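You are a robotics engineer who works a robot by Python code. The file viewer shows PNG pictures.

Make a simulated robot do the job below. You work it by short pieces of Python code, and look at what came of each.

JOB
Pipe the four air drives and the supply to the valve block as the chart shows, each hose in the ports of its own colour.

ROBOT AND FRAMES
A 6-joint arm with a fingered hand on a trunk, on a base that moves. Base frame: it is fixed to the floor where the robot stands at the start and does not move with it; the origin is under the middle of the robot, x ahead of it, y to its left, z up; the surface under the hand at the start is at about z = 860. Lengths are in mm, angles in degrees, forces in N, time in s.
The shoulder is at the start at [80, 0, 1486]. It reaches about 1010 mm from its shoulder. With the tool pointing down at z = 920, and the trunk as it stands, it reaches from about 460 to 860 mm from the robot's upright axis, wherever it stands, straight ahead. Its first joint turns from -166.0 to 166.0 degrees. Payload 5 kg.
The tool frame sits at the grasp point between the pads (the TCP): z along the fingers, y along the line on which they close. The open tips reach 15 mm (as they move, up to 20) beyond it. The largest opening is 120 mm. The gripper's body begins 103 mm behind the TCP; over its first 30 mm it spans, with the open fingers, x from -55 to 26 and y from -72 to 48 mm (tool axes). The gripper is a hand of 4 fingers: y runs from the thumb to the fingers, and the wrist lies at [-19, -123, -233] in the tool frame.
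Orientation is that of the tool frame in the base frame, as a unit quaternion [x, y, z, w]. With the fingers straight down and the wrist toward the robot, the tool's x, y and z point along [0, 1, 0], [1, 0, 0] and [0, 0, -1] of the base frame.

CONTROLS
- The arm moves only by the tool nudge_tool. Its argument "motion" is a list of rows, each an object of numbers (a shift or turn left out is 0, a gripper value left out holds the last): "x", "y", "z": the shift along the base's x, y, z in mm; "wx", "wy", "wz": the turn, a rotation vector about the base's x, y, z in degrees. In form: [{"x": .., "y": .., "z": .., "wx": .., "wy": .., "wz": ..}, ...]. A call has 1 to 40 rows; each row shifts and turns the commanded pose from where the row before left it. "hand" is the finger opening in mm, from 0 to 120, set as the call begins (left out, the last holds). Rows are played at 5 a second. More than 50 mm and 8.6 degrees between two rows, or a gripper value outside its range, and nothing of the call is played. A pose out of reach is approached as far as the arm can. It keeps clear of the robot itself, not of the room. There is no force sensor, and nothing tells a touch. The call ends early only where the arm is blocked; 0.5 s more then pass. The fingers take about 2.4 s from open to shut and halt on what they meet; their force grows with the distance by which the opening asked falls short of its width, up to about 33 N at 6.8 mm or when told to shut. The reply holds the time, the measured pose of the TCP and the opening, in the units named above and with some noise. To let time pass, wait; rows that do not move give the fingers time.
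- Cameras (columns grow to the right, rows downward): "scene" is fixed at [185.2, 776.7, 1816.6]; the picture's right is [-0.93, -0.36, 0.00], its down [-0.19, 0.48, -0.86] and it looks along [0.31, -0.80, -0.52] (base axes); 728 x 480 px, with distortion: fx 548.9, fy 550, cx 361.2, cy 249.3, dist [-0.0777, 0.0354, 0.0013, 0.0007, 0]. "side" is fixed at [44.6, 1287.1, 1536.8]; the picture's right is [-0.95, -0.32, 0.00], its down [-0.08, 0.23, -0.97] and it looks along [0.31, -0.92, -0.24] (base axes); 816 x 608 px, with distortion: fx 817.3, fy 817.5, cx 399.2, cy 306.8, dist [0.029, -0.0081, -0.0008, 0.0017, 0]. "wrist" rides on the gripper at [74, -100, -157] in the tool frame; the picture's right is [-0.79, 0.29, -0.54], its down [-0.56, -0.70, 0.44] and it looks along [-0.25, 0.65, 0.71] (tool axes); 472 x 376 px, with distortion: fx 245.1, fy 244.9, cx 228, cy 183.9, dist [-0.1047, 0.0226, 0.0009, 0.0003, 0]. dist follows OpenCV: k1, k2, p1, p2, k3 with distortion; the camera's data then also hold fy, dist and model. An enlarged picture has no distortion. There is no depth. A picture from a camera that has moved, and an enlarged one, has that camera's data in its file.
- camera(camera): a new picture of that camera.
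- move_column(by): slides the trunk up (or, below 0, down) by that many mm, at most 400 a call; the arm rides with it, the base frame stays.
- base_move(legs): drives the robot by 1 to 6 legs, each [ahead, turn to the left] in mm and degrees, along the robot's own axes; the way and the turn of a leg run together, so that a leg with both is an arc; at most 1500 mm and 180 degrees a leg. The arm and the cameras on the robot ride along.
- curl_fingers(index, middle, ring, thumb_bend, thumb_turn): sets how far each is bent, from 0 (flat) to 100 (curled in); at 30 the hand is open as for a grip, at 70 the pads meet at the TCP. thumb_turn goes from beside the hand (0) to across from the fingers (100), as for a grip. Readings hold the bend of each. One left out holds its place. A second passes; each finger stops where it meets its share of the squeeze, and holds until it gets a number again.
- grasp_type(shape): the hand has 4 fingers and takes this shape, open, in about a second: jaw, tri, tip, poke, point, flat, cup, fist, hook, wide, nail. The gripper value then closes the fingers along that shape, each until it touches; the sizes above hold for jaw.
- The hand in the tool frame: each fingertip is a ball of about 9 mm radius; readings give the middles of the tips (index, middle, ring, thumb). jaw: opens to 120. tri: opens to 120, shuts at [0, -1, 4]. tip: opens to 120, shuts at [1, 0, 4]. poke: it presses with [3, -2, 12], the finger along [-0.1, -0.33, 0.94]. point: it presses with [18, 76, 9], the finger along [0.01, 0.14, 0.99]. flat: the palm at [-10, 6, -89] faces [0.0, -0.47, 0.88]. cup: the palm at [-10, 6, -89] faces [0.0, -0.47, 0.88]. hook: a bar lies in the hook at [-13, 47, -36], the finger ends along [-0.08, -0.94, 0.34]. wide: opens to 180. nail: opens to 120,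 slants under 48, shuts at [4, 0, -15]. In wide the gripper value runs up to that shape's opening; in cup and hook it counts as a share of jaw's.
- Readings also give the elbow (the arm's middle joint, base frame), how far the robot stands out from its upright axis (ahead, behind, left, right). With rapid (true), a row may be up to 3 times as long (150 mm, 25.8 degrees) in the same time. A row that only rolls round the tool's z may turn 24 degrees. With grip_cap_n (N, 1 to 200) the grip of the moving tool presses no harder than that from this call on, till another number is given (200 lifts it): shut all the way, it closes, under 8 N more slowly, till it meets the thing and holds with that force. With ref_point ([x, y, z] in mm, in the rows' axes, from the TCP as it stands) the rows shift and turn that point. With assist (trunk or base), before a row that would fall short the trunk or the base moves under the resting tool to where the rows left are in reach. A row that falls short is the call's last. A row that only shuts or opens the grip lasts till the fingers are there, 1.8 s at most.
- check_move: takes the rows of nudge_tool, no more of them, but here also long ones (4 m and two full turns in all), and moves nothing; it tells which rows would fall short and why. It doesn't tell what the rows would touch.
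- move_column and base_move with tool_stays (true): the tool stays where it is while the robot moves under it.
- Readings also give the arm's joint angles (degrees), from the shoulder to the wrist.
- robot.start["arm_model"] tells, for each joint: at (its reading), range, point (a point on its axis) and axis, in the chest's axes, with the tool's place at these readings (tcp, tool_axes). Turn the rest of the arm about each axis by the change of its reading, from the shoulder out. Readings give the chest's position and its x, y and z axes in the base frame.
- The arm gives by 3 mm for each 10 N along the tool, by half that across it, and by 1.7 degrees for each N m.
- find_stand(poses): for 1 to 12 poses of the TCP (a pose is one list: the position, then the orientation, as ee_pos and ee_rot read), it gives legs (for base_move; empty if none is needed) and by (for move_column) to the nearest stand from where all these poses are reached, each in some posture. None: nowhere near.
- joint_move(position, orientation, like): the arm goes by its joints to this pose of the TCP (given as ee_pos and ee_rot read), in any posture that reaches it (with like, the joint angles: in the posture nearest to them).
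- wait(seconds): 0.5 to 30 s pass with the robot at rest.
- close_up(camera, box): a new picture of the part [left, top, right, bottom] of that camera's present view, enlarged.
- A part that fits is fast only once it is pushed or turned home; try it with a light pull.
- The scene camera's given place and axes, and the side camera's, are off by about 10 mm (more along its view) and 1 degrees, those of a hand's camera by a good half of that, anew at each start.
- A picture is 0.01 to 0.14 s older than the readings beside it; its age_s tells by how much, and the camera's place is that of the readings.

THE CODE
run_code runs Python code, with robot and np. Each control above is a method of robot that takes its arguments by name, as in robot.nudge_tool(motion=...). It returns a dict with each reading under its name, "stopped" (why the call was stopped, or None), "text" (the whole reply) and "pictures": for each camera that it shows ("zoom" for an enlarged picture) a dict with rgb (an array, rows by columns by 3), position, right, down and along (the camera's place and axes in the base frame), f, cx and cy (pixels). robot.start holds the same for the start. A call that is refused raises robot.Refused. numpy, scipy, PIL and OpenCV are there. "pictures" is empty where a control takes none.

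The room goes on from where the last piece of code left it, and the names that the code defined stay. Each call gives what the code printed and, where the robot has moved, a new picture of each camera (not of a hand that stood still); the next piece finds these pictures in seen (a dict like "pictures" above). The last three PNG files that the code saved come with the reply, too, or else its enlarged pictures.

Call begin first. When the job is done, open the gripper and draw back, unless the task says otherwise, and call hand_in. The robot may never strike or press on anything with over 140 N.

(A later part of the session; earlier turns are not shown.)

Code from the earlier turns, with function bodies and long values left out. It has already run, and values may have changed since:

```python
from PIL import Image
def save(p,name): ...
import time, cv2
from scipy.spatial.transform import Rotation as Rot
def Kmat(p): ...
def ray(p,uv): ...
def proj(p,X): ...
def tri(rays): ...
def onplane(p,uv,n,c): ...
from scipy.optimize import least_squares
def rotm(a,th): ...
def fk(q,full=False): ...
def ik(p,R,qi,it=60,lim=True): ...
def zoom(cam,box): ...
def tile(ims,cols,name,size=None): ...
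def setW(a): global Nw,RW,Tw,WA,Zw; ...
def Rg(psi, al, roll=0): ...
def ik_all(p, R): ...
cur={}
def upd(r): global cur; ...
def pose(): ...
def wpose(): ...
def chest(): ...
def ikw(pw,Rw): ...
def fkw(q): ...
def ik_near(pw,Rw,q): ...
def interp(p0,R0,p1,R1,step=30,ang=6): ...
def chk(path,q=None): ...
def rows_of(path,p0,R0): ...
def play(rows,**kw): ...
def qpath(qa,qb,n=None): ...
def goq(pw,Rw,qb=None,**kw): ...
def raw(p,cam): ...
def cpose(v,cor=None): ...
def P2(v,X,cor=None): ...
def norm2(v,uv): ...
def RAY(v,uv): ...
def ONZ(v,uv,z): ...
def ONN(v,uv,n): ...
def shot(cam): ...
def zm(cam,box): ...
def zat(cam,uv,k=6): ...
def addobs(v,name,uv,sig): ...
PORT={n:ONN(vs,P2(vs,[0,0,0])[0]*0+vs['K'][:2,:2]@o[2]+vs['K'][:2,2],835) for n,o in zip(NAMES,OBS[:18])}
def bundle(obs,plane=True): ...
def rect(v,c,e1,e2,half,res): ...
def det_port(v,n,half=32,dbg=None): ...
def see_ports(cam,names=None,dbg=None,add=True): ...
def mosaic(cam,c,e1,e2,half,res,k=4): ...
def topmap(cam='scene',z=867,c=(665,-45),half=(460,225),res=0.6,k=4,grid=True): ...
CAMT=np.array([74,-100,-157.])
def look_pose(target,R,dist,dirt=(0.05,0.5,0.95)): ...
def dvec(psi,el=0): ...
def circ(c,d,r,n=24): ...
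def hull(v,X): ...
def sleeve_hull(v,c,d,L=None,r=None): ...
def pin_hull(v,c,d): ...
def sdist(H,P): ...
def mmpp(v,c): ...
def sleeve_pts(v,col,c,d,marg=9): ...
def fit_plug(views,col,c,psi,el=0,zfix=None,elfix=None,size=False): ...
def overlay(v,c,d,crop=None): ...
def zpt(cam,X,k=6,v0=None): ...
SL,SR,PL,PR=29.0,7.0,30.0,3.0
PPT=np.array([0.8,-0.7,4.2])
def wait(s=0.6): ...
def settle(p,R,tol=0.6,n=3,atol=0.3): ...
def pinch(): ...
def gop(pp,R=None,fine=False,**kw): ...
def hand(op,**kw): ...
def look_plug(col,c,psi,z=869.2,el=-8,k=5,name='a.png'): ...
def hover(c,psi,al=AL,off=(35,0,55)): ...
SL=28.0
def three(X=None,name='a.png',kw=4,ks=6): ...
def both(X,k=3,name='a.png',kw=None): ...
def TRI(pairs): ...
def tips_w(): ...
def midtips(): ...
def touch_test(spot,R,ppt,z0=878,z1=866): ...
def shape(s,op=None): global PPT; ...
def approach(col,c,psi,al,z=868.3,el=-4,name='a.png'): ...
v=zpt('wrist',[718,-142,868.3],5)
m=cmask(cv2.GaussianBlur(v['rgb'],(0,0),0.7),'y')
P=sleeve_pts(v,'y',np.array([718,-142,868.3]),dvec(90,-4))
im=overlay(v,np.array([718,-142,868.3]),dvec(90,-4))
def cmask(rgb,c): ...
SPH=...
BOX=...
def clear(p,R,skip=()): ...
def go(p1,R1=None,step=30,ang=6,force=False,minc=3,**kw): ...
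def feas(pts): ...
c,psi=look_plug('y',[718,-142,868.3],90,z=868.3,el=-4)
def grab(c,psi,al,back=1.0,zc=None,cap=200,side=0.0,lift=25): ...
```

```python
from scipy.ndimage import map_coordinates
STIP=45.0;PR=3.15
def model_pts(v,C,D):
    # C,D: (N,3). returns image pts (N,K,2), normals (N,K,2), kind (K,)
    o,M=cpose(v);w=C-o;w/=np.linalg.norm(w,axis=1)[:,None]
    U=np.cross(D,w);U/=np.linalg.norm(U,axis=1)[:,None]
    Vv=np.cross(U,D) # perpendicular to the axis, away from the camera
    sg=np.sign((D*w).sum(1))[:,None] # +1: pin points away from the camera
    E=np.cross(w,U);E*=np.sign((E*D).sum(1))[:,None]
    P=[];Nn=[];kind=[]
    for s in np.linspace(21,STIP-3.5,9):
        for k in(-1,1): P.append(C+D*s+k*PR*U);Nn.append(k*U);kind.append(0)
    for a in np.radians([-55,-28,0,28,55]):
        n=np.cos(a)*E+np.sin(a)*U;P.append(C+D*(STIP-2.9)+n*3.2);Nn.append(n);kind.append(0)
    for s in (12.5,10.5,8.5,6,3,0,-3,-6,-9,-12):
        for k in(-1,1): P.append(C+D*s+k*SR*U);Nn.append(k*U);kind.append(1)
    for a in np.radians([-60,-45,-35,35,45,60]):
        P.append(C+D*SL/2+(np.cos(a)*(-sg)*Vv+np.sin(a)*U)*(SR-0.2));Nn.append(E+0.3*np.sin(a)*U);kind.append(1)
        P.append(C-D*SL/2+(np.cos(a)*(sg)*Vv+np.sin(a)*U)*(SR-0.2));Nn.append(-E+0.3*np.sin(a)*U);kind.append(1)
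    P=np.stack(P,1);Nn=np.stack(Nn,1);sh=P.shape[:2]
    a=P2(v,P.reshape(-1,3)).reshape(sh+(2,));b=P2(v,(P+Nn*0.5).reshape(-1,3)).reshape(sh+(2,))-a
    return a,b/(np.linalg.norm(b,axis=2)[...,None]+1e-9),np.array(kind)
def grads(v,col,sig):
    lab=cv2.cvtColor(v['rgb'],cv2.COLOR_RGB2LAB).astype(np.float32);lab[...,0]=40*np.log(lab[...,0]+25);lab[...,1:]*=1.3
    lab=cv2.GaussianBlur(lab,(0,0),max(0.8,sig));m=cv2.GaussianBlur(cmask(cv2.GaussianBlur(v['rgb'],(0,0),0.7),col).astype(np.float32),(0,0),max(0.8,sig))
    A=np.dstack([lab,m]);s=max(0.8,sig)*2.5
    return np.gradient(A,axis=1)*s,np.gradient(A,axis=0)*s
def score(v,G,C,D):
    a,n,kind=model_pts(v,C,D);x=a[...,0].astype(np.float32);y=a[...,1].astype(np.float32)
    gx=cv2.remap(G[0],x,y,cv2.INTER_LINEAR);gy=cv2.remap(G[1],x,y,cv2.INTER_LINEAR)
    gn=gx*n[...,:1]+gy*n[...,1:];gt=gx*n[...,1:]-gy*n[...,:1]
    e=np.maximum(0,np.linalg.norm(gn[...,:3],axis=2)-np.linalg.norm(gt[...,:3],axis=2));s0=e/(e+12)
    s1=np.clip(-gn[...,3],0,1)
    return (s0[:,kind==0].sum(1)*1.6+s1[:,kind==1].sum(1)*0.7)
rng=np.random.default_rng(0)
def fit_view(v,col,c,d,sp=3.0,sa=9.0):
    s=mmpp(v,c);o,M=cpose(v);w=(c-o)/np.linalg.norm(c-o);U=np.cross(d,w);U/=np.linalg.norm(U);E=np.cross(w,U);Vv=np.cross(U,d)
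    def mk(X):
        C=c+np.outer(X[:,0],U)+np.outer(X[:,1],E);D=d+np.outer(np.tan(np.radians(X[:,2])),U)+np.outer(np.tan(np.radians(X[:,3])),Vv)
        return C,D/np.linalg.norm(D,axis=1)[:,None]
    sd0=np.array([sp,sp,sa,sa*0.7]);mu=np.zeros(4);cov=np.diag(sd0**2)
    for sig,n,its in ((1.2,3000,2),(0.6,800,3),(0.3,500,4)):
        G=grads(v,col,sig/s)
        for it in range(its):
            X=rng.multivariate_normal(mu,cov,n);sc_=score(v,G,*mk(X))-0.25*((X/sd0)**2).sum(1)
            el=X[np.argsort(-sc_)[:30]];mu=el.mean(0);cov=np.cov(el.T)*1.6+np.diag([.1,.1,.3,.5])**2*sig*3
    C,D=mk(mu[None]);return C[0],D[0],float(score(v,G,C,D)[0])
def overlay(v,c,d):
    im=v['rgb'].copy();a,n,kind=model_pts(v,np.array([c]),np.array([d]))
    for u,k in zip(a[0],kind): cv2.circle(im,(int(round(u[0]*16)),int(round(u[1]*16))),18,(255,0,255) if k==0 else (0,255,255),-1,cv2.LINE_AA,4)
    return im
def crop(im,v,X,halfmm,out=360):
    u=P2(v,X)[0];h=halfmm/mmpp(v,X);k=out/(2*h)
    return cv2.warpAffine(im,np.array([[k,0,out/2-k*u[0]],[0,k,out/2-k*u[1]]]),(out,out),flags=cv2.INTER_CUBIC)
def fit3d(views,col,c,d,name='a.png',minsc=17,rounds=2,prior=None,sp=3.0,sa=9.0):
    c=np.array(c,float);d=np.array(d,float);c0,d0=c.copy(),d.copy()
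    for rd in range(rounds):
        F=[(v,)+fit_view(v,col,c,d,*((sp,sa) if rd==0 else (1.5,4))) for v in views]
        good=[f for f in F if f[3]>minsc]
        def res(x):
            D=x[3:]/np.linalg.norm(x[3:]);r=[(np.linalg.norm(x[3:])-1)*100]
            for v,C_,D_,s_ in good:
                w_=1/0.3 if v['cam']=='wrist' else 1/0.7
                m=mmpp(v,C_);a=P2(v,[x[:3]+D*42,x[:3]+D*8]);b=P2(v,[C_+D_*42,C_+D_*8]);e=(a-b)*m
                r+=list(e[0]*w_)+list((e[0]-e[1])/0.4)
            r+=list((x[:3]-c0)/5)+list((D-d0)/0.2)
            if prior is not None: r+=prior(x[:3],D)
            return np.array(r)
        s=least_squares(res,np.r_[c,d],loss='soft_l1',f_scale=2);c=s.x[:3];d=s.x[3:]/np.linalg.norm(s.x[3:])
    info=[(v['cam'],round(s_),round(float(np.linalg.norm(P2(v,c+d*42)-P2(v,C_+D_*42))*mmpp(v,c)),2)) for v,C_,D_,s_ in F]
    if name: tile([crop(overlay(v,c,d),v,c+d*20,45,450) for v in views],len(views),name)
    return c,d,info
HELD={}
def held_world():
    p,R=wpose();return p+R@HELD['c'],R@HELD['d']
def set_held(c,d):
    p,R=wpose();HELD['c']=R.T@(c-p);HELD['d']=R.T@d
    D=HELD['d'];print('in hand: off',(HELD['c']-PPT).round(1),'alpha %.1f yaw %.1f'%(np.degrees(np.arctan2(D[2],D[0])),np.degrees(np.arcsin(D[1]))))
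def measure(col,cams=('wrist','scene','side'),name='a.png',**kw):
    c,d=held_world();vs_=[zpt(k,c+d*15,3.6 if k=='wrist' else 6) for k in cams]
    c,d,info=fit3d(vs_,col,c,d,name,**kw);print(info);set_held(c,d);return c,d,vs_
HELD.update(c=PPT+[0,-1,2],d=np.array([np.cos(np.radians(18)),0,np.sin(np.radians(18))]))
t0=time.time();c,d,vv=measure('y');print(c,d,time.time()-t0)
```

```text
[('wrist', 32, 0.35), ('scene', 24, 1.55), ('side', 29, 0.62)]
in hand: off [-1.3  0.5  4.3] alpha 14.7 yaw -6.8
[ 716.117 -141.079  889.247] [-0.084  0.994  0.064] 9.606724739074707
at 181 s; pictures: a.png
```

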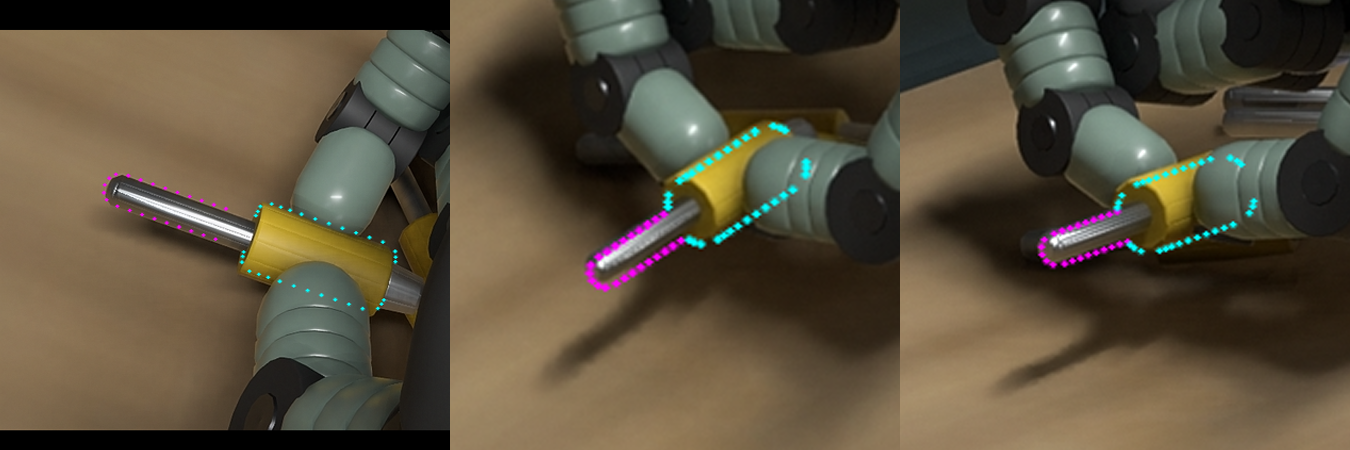

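```python
gop([715,-170,990],Rg(60,16),step=12,ang=4);wait(0.8)
c,d,vv=measure('y',sa=14);print(cur['opening'])
a=both([680,-250,930],3,'b.png')
```

```text
[('wrist', 25, 0.17), ('scene', 19, 0.62), ('side', 19, 1.14)]
in hand: off [-0.2 -2.   2.9] alpha 15.6 yaw -1.5
7.2
at 184 s; pictures: scene, wrist, side, a.png, b.png
```

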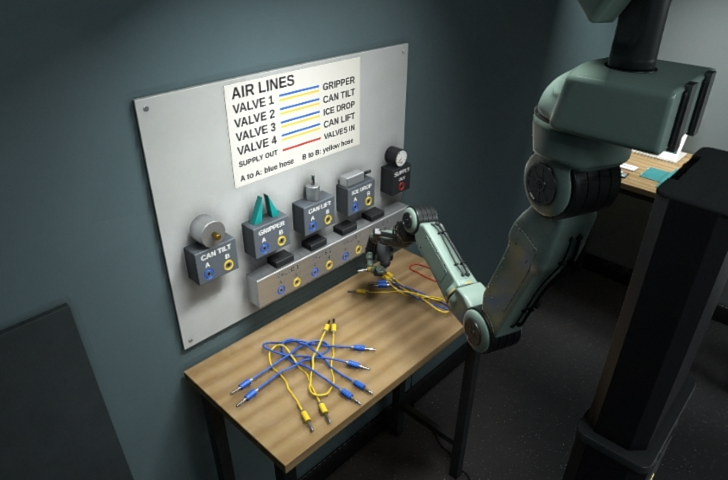

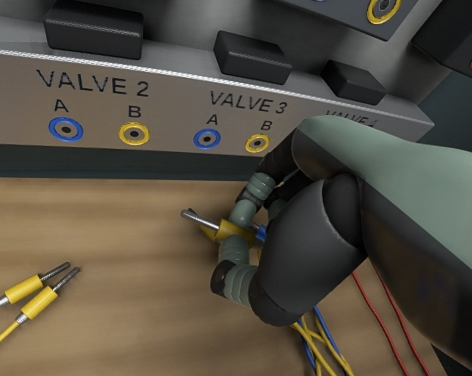

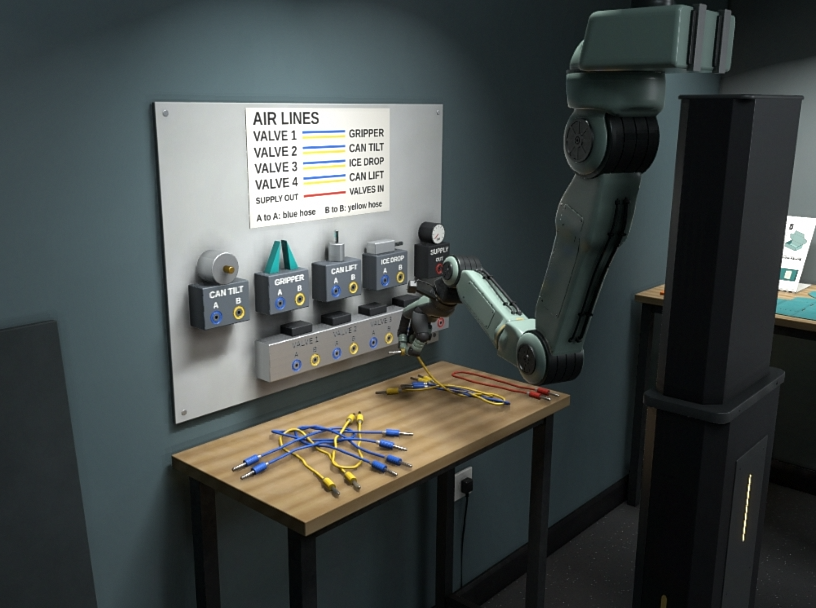

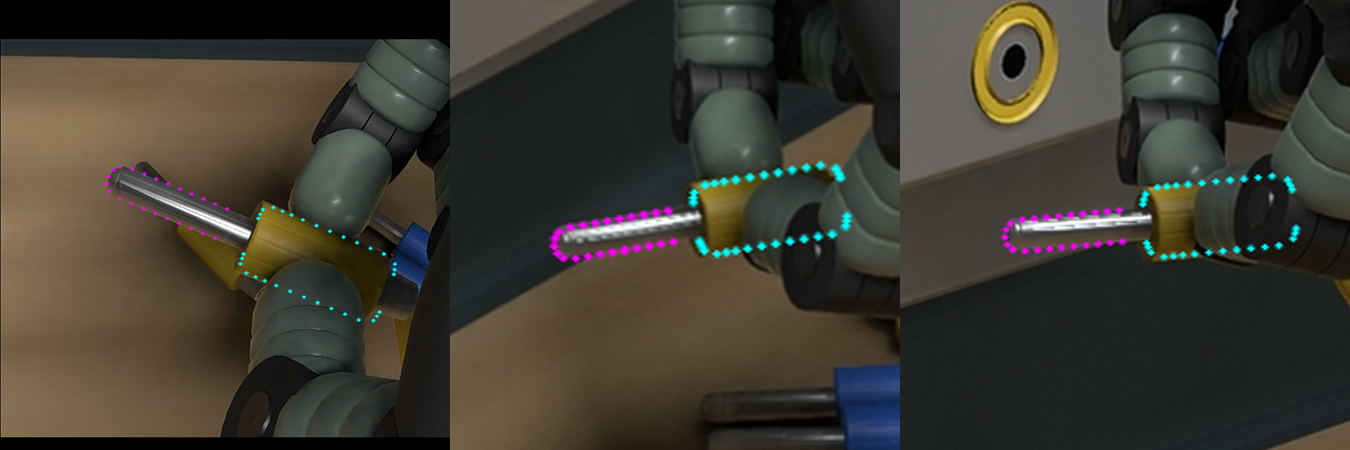

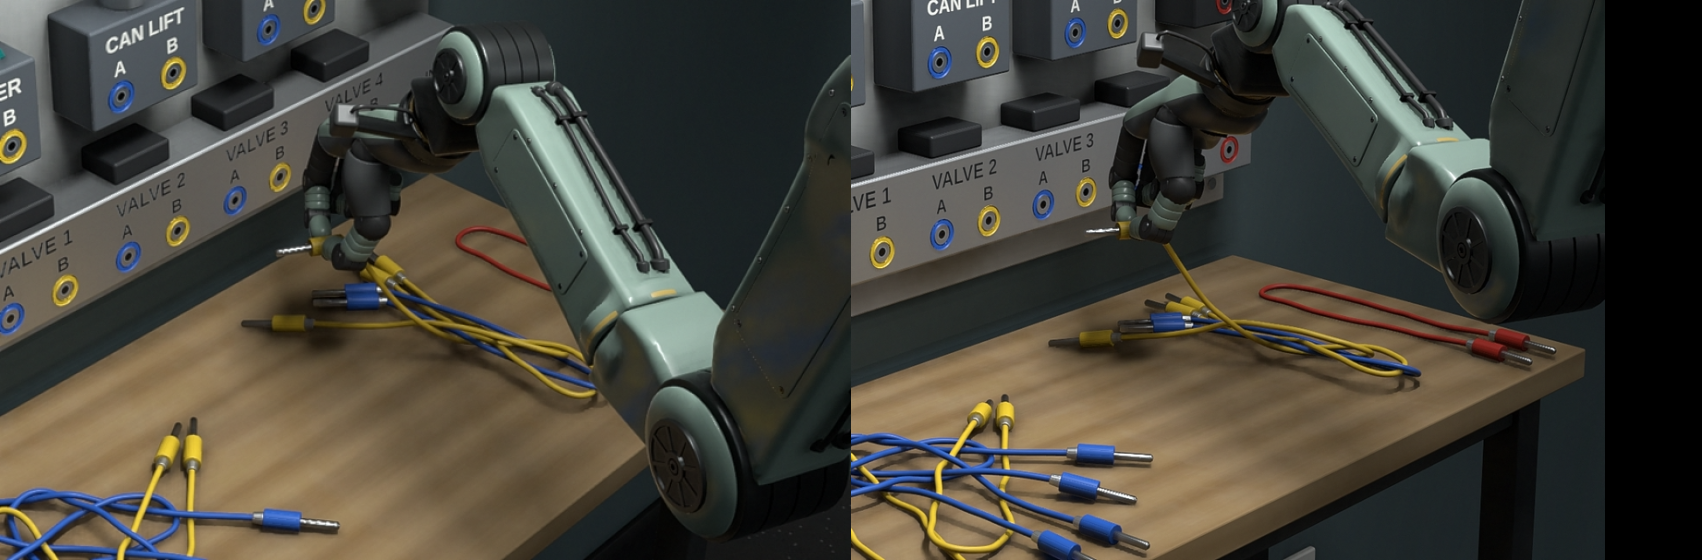

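```python
def wire(v,boxes):
    im=v['rgb'].copy()
    for lo,hi in boxes:
        C=np.array([[ (lo,hi)[i][0],(lo,hi)[j][1],(lo,hi)[k][2]] for i in(0,1) for j in(0,1) for k in(0,1)],float);U=P2(v,C)
        for a in range(8):
            for b in (1,2,4):
                if not a&b: cv2.line(im,tuple(np.round(U[a]).astype(int).tolist()),tuple(np.round(U[a|b]).astype(int).tolist()),(255,0,255),1)
    return im
g1=zpt('side',[830,80,1090],5);g2=zpt('scene',[830,80,1090],4)
save(g1,'a.png');save(g2,'b.png')
im,X=mosaic('side',[814.6,-60,1120],[0,-1,0],[0,0,-1],(430,200),0.6);im=np.ascontiguousarray(im)
for z in range(950,1320,50): cv2.putText(im,str(z),(0,int((1320-z)/0.6)+4),0,0.4,(255,0,255),1);cv2.line(im,(35,int((1320-z)/0.6)),(60,int((1320-z)/0.6)),(255,0,255))
for t in range(350,-480,-50): cv2.putText(im,str(t),(int((370-t)/0.6)-12,12),0,0.4,(255,0,255),1)
Image.fromarray(im).save('c.png')
```

```text
at 184 s; pictures: a.png, b.png, c.png
```

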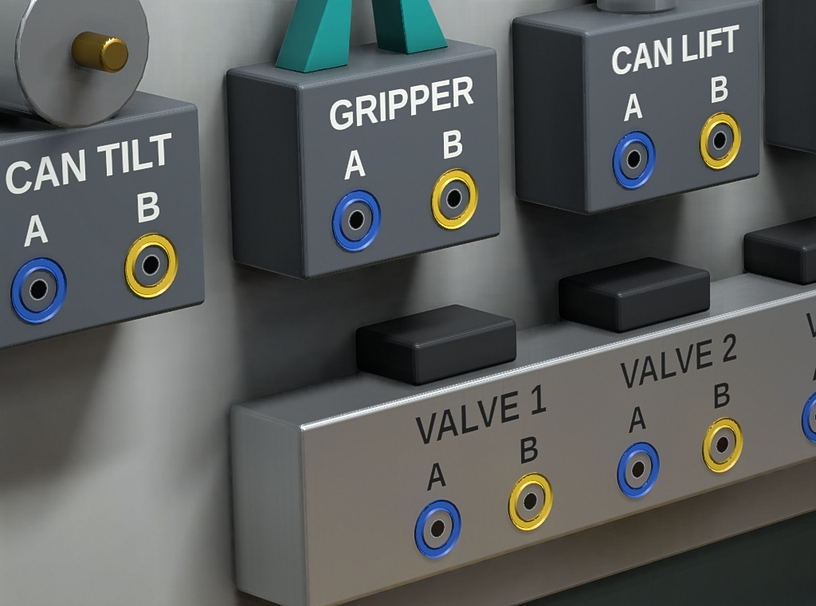

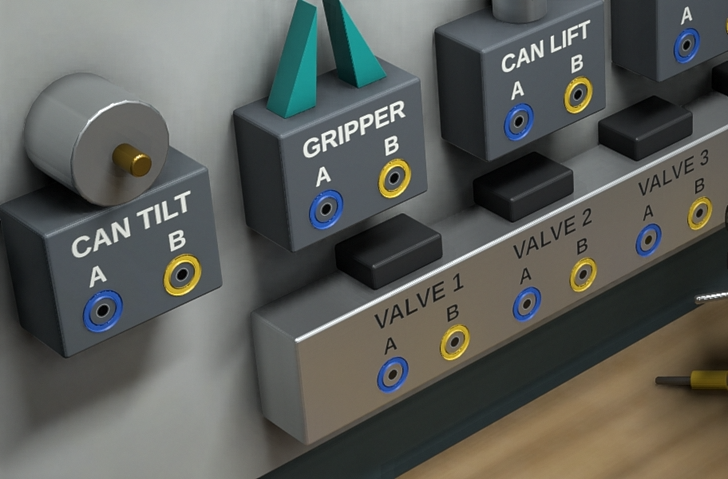

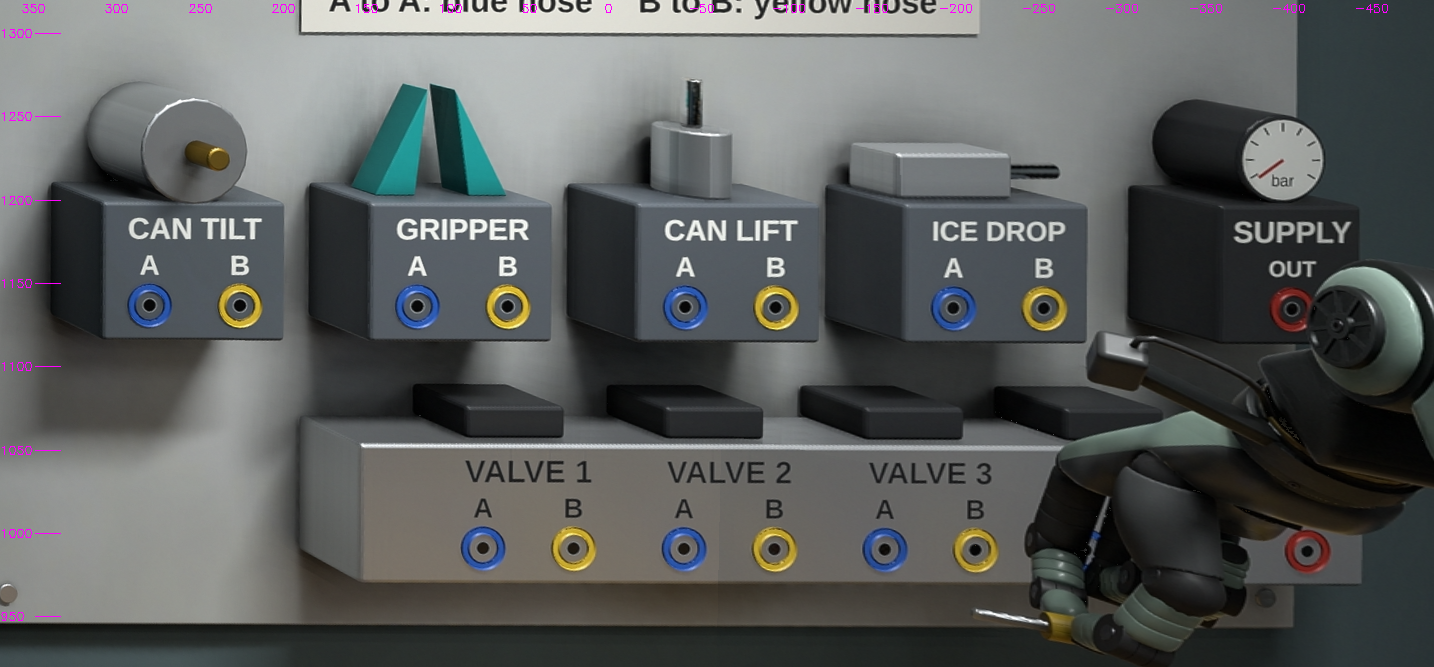

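```python
BOX={'panel':([858,-475,940],[2000,367,1560]),'wall':([868,-3000,0],[2000,3000,3000]),'valve':([814.6,-447,971],[900,153,1054]),'table':([463,-477,800],[865,367,860])}
for i,tm in enumerate([53,-67,-188,-308]): BOX['coil%d'%i]=([821,tm-30,1050],[900,tm+30,1073])
for nm,tm in dict(tilt=253,grip=93,lift=-67,ice=-228).items(): BOX[nm]=([814.3,tm-54,1116],[900,tm+54,1199])
BOX.update(tilttop=([814,220,1195],[900,286,1262]),shaft=([793,245,1222],[900,261,1238]),griptop=([825,55,1195],[900,132,1268]),lifttop=([820,-85,1195],[900,-50,1268]),icetop=([820,-285,1195],[900,-190,1226]),sup=([808,-440,1114],[900,-358,1250]))
SPH.pop('cam',None);SPH.pop('stalk',None)
ca=np.array([[-0.79,0.29,-0.54],[-0.56,-0.70,0.44],[-0.25,0.65,0.71]]);cc=CAMT-13*ca[2]
for i in(-1,1):
    for j in(-1,1):
        for k in(-1,1): SPH['cam%d%d%d'%(i,j,k)]=(tuple(cc+8*(i*ca[0]+j*ca[1]+k*ca[2])),7)
SPH['stalk1']=((55,-104,-168),9);SPH['stalk2']=((35,-98,-172),9)
def ins_pose(port,al,roll,depth=31,back=3):
    R=Rg(0,al,roll);pp=PORT[port]+np.array([depth-45-back,0,0]);return pp-R@PPT,R
for al in (15,20,25,30):
    print('al',al,'V3A',[(ro,clear(*ins_pose('V3A',al,ro))[0]) for ro in (-30,-24,-20,-15,0,20,30)],'gripB',[(ro,clear(*ins_pose('gripB',al,ro))[0]) for ro in (-20,0,15,25,30)])
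print(Rg(0,20,-24)@np.array([74,-100,-141.]))
for ch in (1485,1555):
  for dist in (380,440,500,560,620):
    s=''
    for psi in range(0,360,20):
        R=Rg(psi,24);o=ik_all(np.array([dist,0,870-ch])-R@PPT,R)
        s+='%4d'%o[0][0] if o else '   x'
    print(ch,dist,s)
```

```text
al 15 V3A [(-30, -7.0), (-24, 7.4), (-20, -4.4), (-15, -7.0), (0, -7.0), (20, -7.0), (30, 6.1)] gripB [(-20, -7.0), (0, 10.6), (15, 10.6), (25, 10.6), (30, 10.6)]
al 20 V3A [(-30, -5.2), (-24, 7.1), (-20, -3.2), (-15, -7.0), (0, -7.0), (20, -7.0), (30, 5.8)] gripB [(-20, -7.0), (0, 16.4), (15, 13.8), (25, 13.6), (30, 13.9)]
al 25 V3A [(-30, 9.3), (-24, 11.7), (-20, -0.9), (-15, -3.8), (0, -3.8), (20, -3.0), (30, 10.5)] gripB [(-20, -2.1), (0, 18.0), (15, 15.6), (25, 15.5), (30, 15.8)]
al 30 V3A [(-30, 13.7), (-24, 13.7), (-20, 11.3), (-15, 10.7), (0, 10.7), (20, 10.9), (30, 13.7)] gripB [(-20, 9.4), (0, 19.6), (15, 17.5), (25, 17.4), (30, 17.7)]
[ 21.312 155.54  103.489]
1485 380   21  30  27  27  30  35  22  10   1  -5 -11 -15 -18 -18 -16 -12  -4   6
1485 440   24  34  32  32  35  39  25  14   5  -2  -7 -11 -14 -14 -13  -9  -1   9
1485 500   27  40  37  38  41  41  28  17   9   3   0  -3  -5  -8  -8  -5   2  12
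1485 560   29  45  44  45  49  44  32  22  15  13   x   x   x   x   1   0   6  16
1485 620   32  47  53  53  58  47  36  28   x   x   x   x   x   x   x  12  12  20
1555 380   29  39  34  35  40  44  30  19  11   4   0  -3  -5  -6  -5  -1   5  15
1555 440   33  46  42  43  47  48  34  23  15   9   5   3   1   0   0   1   8  18
1555 500   35  53  50  51  54  51  37  27  20  17   x   x   x   x   4   7  12  21
1555 560   38  54  58  58  62  53  41  33  15   x   x   x   x   x   x  11  17  25
1555 620   41  56  67  67  69  57  46   x   x   x   x   x   x   x   x   x  20  27
at 184 s; pictures: none, as the robot has not moved
```

```python
def holding(): return cur['opening']>3
ims=[]
for n,t,z,al in [(660,-240,1070,45),(630,-270,1140,65),(620,-290,1210,80)]:
    gop([n,t,z],Rg(50,al),step=10,ang=3);wait(0.5);print(z,cur['opening'])
    ims+=[zpt('scene',[650,-280,980],2.5)['rgb'],zpt('side',[650,-280,980],2.5)['rgb']]
    if not holding(): break
tile(ims,2,'a.png',420)
```

```text
1070 7.2
1140 7.2
1210 7.2
at 193 s; pictures: scene, wrist, side, a.png
```

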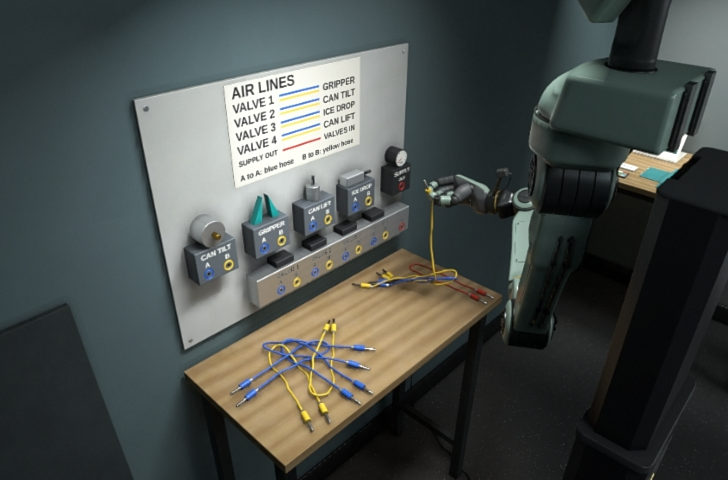

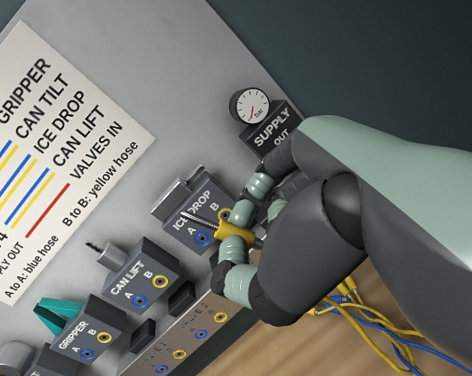

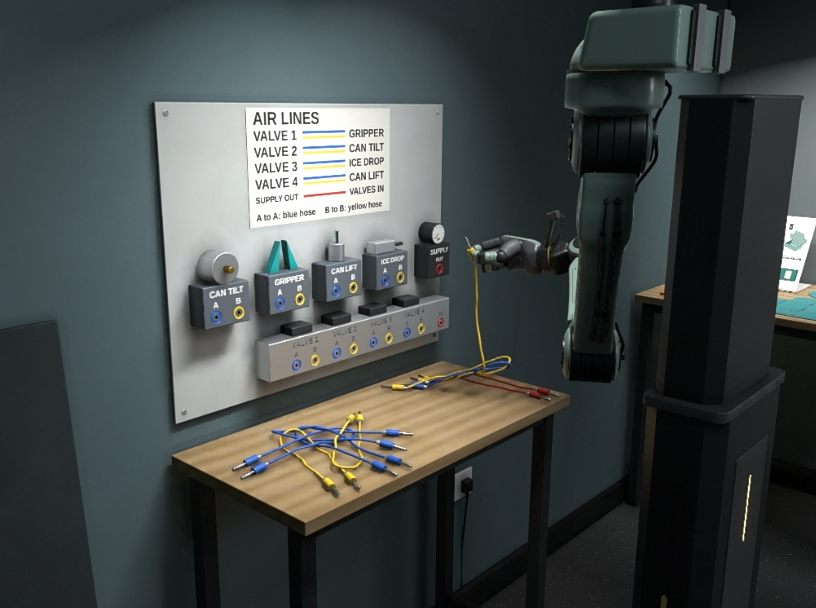

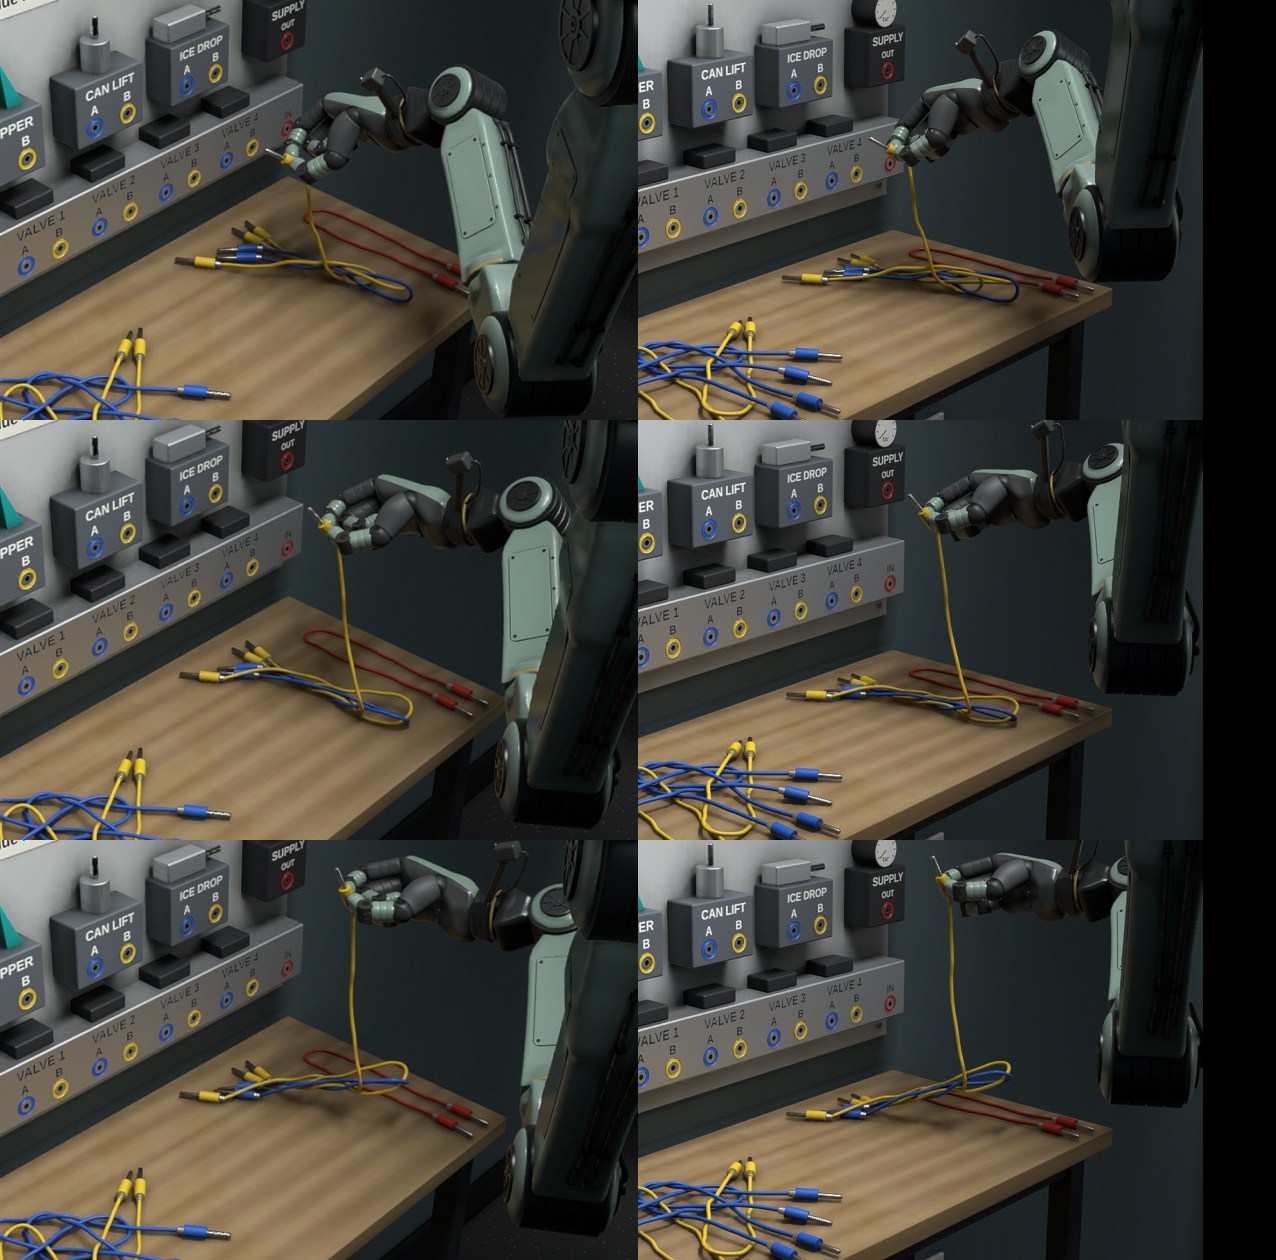

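```python
def jiggle(a=18,n=4,axis='z'):
    rows=[]
    for i in range(n): rows+=[{axis:-a},{axis:a}]
    play(rows+[{}])
ims=[]
for n,t,z,al in [(640,-270,1260,88),(660,-250,1310,95)]:
    gop([n,t,z],Rg(50,al),step=10,ang=3);jiggle(20,3);wait(0.8);print(z,cur['opening'])
    ims+=[zpt('scene',[680,-250,960],3)['rgb'],zpt('side',[680,-250,960],3)['rgb']]
    if not holding(): break
tile(ims,2,'a.png',520)
```

```text
1260 7.4
1310 7.4
at 201 s; pictures: scene, wrist, side, a.png
```

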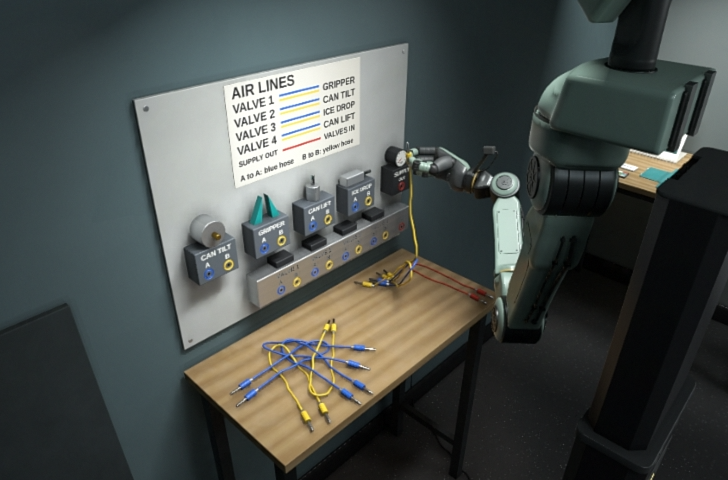

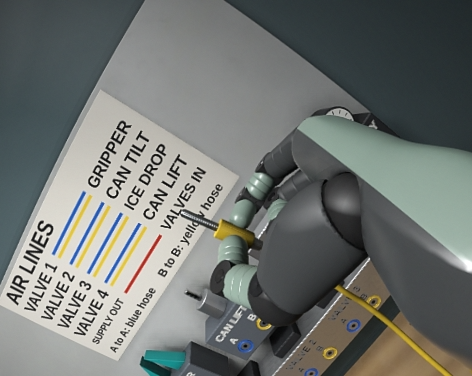

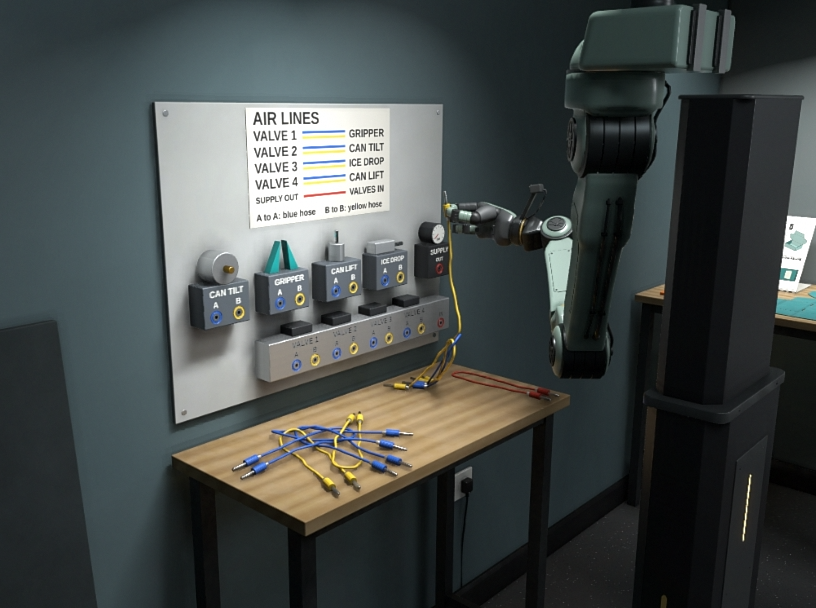

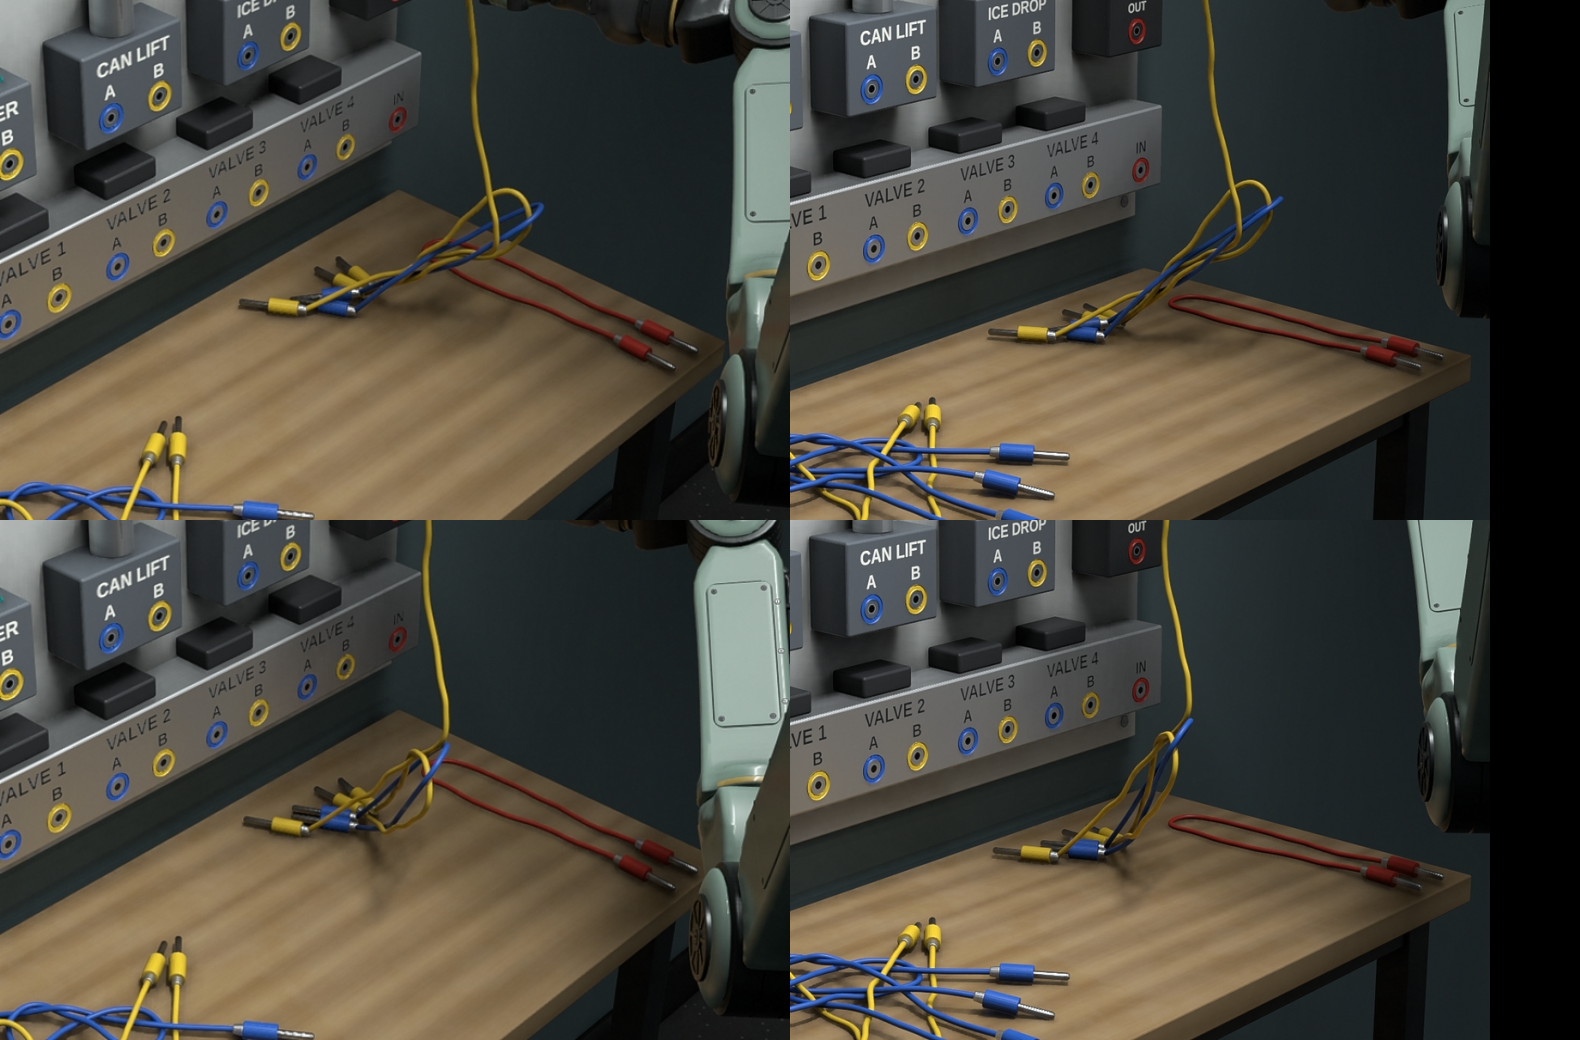

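```python
feas([([670,-240,1370],Rg(50,100)),([675,-235,1430],Rg(50,105)),([675,-235,1500],Rg(50,110))])
ims=[]
for n,t,z,al in [(670,-240,1370,100),(675,-235,1425,105)]:
    gop([n,t,z],Rg(50,al),step=8,ang=3);jiggle(20,3);wait(0.8);print(z,cur['opening'])
    ims+=[zpt('scene',[700,-240,940],4)['rgb'],zpt('side',[700,-240,940],4)['rgb']]
    if not holding(): break
tile(ims,2,'a.png',480)
```

```text
[ 670 -240 1370] margin 32 jump 3 [ 48.  17.   0. 115.  75. -63.  50.] (136.4, 'iPIP', 'sup')
[ 675 -235 1430] margin 29 jump 3 [ 46.  21.   0. 118.  73. -60.  59.] (140.5, 'iPIP', 'panel')
[ 675 -235 1500] margin 27 jump 4 [ 45.  27.   0. 120.  69. -59.  70.] (140.3, 'iPIP', 'panel')
1370 7.2
1425 7.2
at 211 s; pictures: scene, wrist, side, a.png
```

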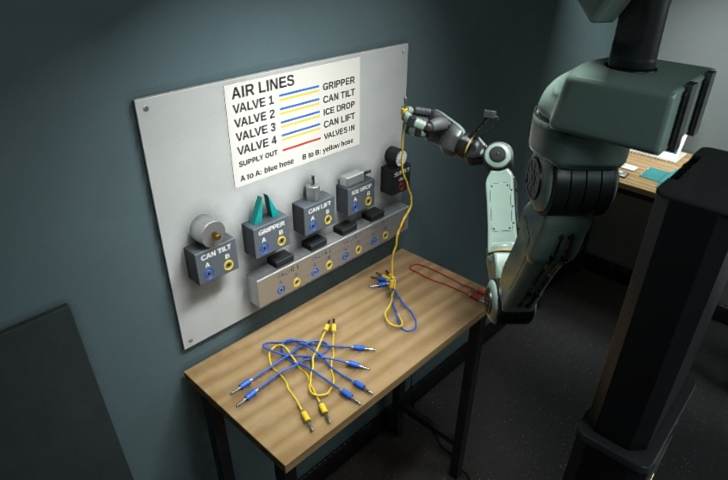

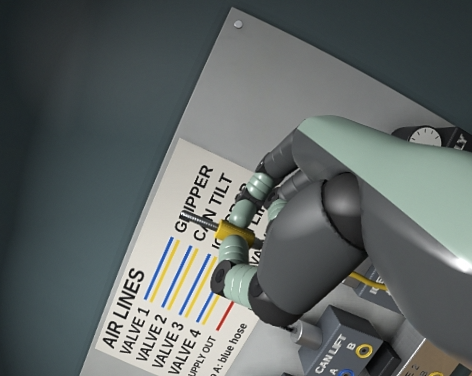

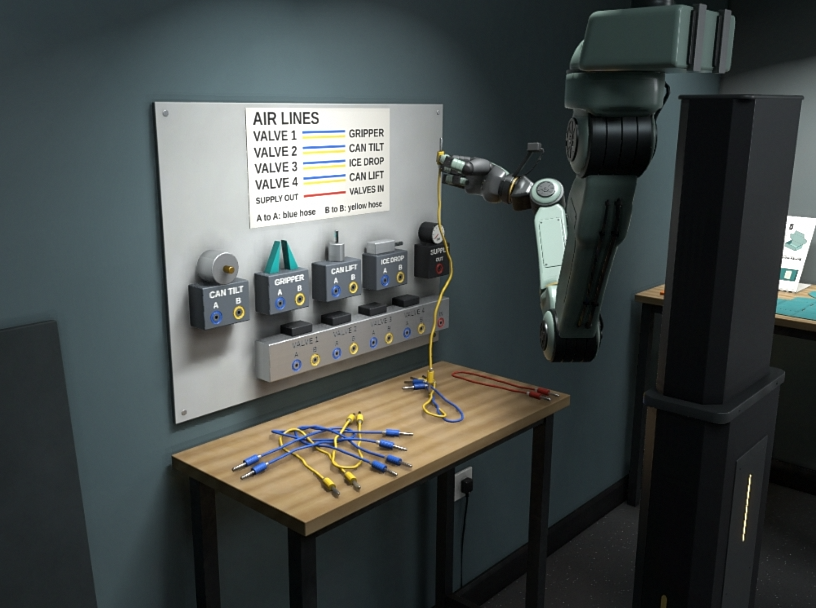

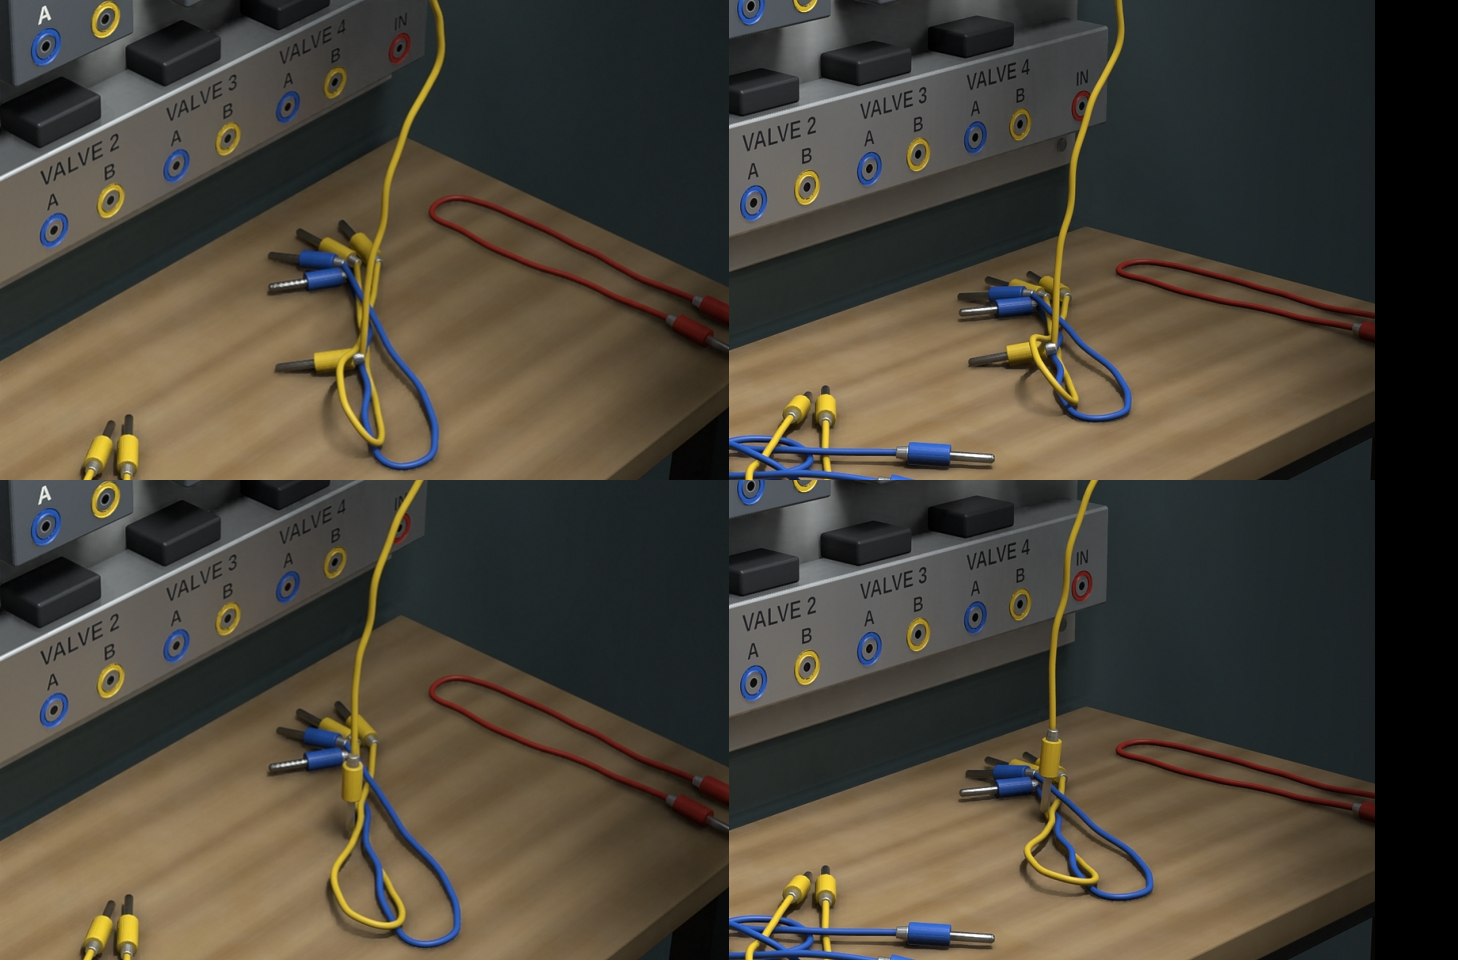

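```python
def tmap(name='a.png',cam='scene',**kw): Image.fromarray(topmap(cam,z=868,**kw)).save(name)
tmap(res=0.7)
print(pinch())
```

```text
[ 673.595 -234.717 1423.404]
at 213 s; pictures: a.png
```

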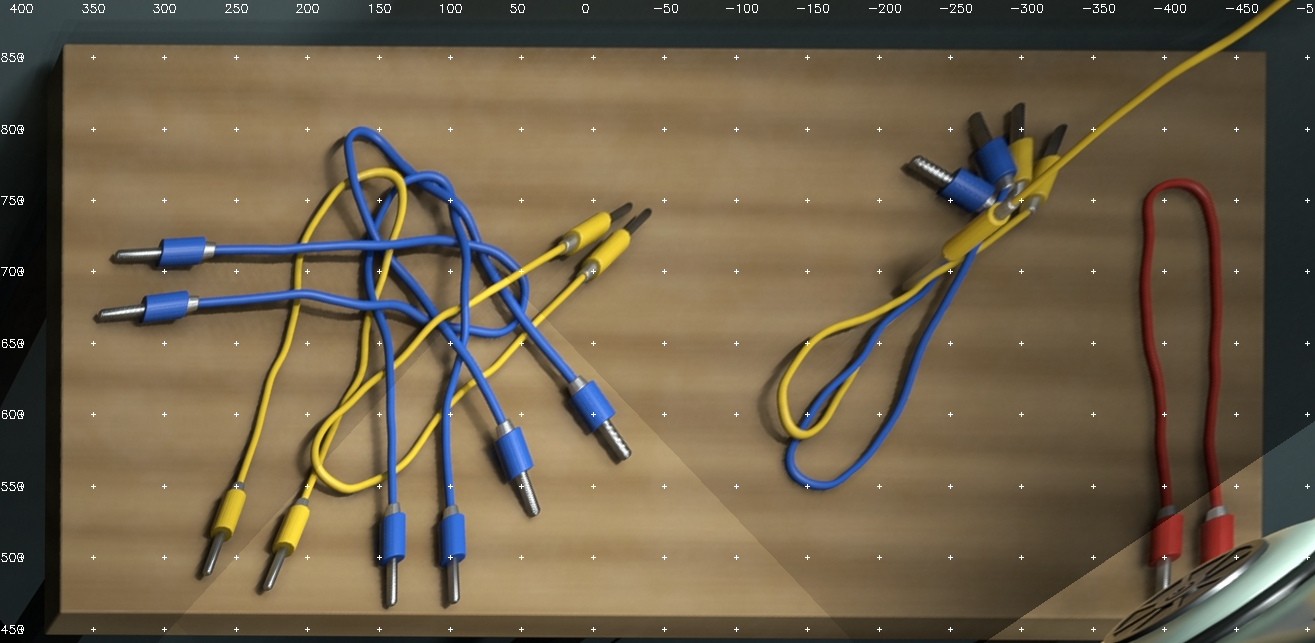

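```python
def lay(pts,step=14,ang=4,check=True):
    p0,R0=wpose();path=[];pa,Ra=p0,R0
    for pp,R in pts:
        p=np.array(pp,float)-R@PPT;path+=interp(pa,Ra,p,R,step,ang);pa,Ra=p,R
    mm,jm,q=chk(path);cl=min(clear(*x) for x in path)
    if mm<0.2 or jm>25 or cl[0]<min(3,clear(p0,R0)[0]-1): raise Exception('lay infeasible %s %s %s'%(mm,jm,cl))
    return play(rows_of(path,p0,R0)+[{}])
P=[([720,-170,1450],Rg(40,105)),([770,-70,1445],Rg(30,105))]
feas(P+[([770,-70,1412],Rg(30,105)),([700,-65,1350],Rg(30,100)),([560,-55,1215],Rg(30,85)),([525,-80,1170],Rg(30,75)),([560,-105,1125],Rg(30,65)),([690,-110,980],Rg(30,40)),([745,-140,885],Rg(30,16))])
```

```text
[ 720 -170 1450] margin 21 jump 11 [ 32.  19.   0. 126.  45. -51.  75.] (106.0, 'iPIP', 'panel')
[ 770  -70 1445] margin 19 jump 11 [ 10.  18.   0. 127.   3. -43.  98.] (67.0, 'iPIP', 'panel')
[ 770  -70 1412] margin 21 jump 3 [ 10.  14.   0. 125.   3. -37.  97.] (67.0, 'iPIP', 'panel')
[ 700  -65 1350] margin 14 jump 3 [ 12.   1.   0. 133.   7. -37.  91.] (84.6, 'iPIP', 'panel')
[ 560  -55 1215] margin 5 jump 6 [ 20. -28.   0. 142.  26. -31.  64.] (133.5, 'rPIP', 'lifttop')
[ 525  -80 1170] margin 5 jump 7 [ 33. -31.   0. 142.  39. -41.  44.] (244.3, 'iPIP', 'lift')
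[ 560 -105 1125] margin 6 jump 4 [ 31. -24.   0. 137.  27. -48.  48.] (229.7, 'iPIP', 'ice')
[ 690 -110  980] margin 13 jump 6 [ 14.  -3.   0. 109.  -6. -54.  61.] (93.1, 'iPIP', 'valve')
[ 745 -140  885] margin 42 jump 7 [ 10.  13.   0.  82. -22. -61.  61.] (31.1, 'rPIP', 'table')
at 213 s; pictures: none, as the robot has not moved
```

```python
lay(P,step=10);wait(2.0)
lay([([770,-70,1412],Rg(30,105)),([700,-65,1350],Rg(30,100)),([560,-55,1215],Rg(30,85))],step=12)
a=both([680,-70,920],3)
```

```text
at 225 s; pictures: scene, wrist, side, a.png
```

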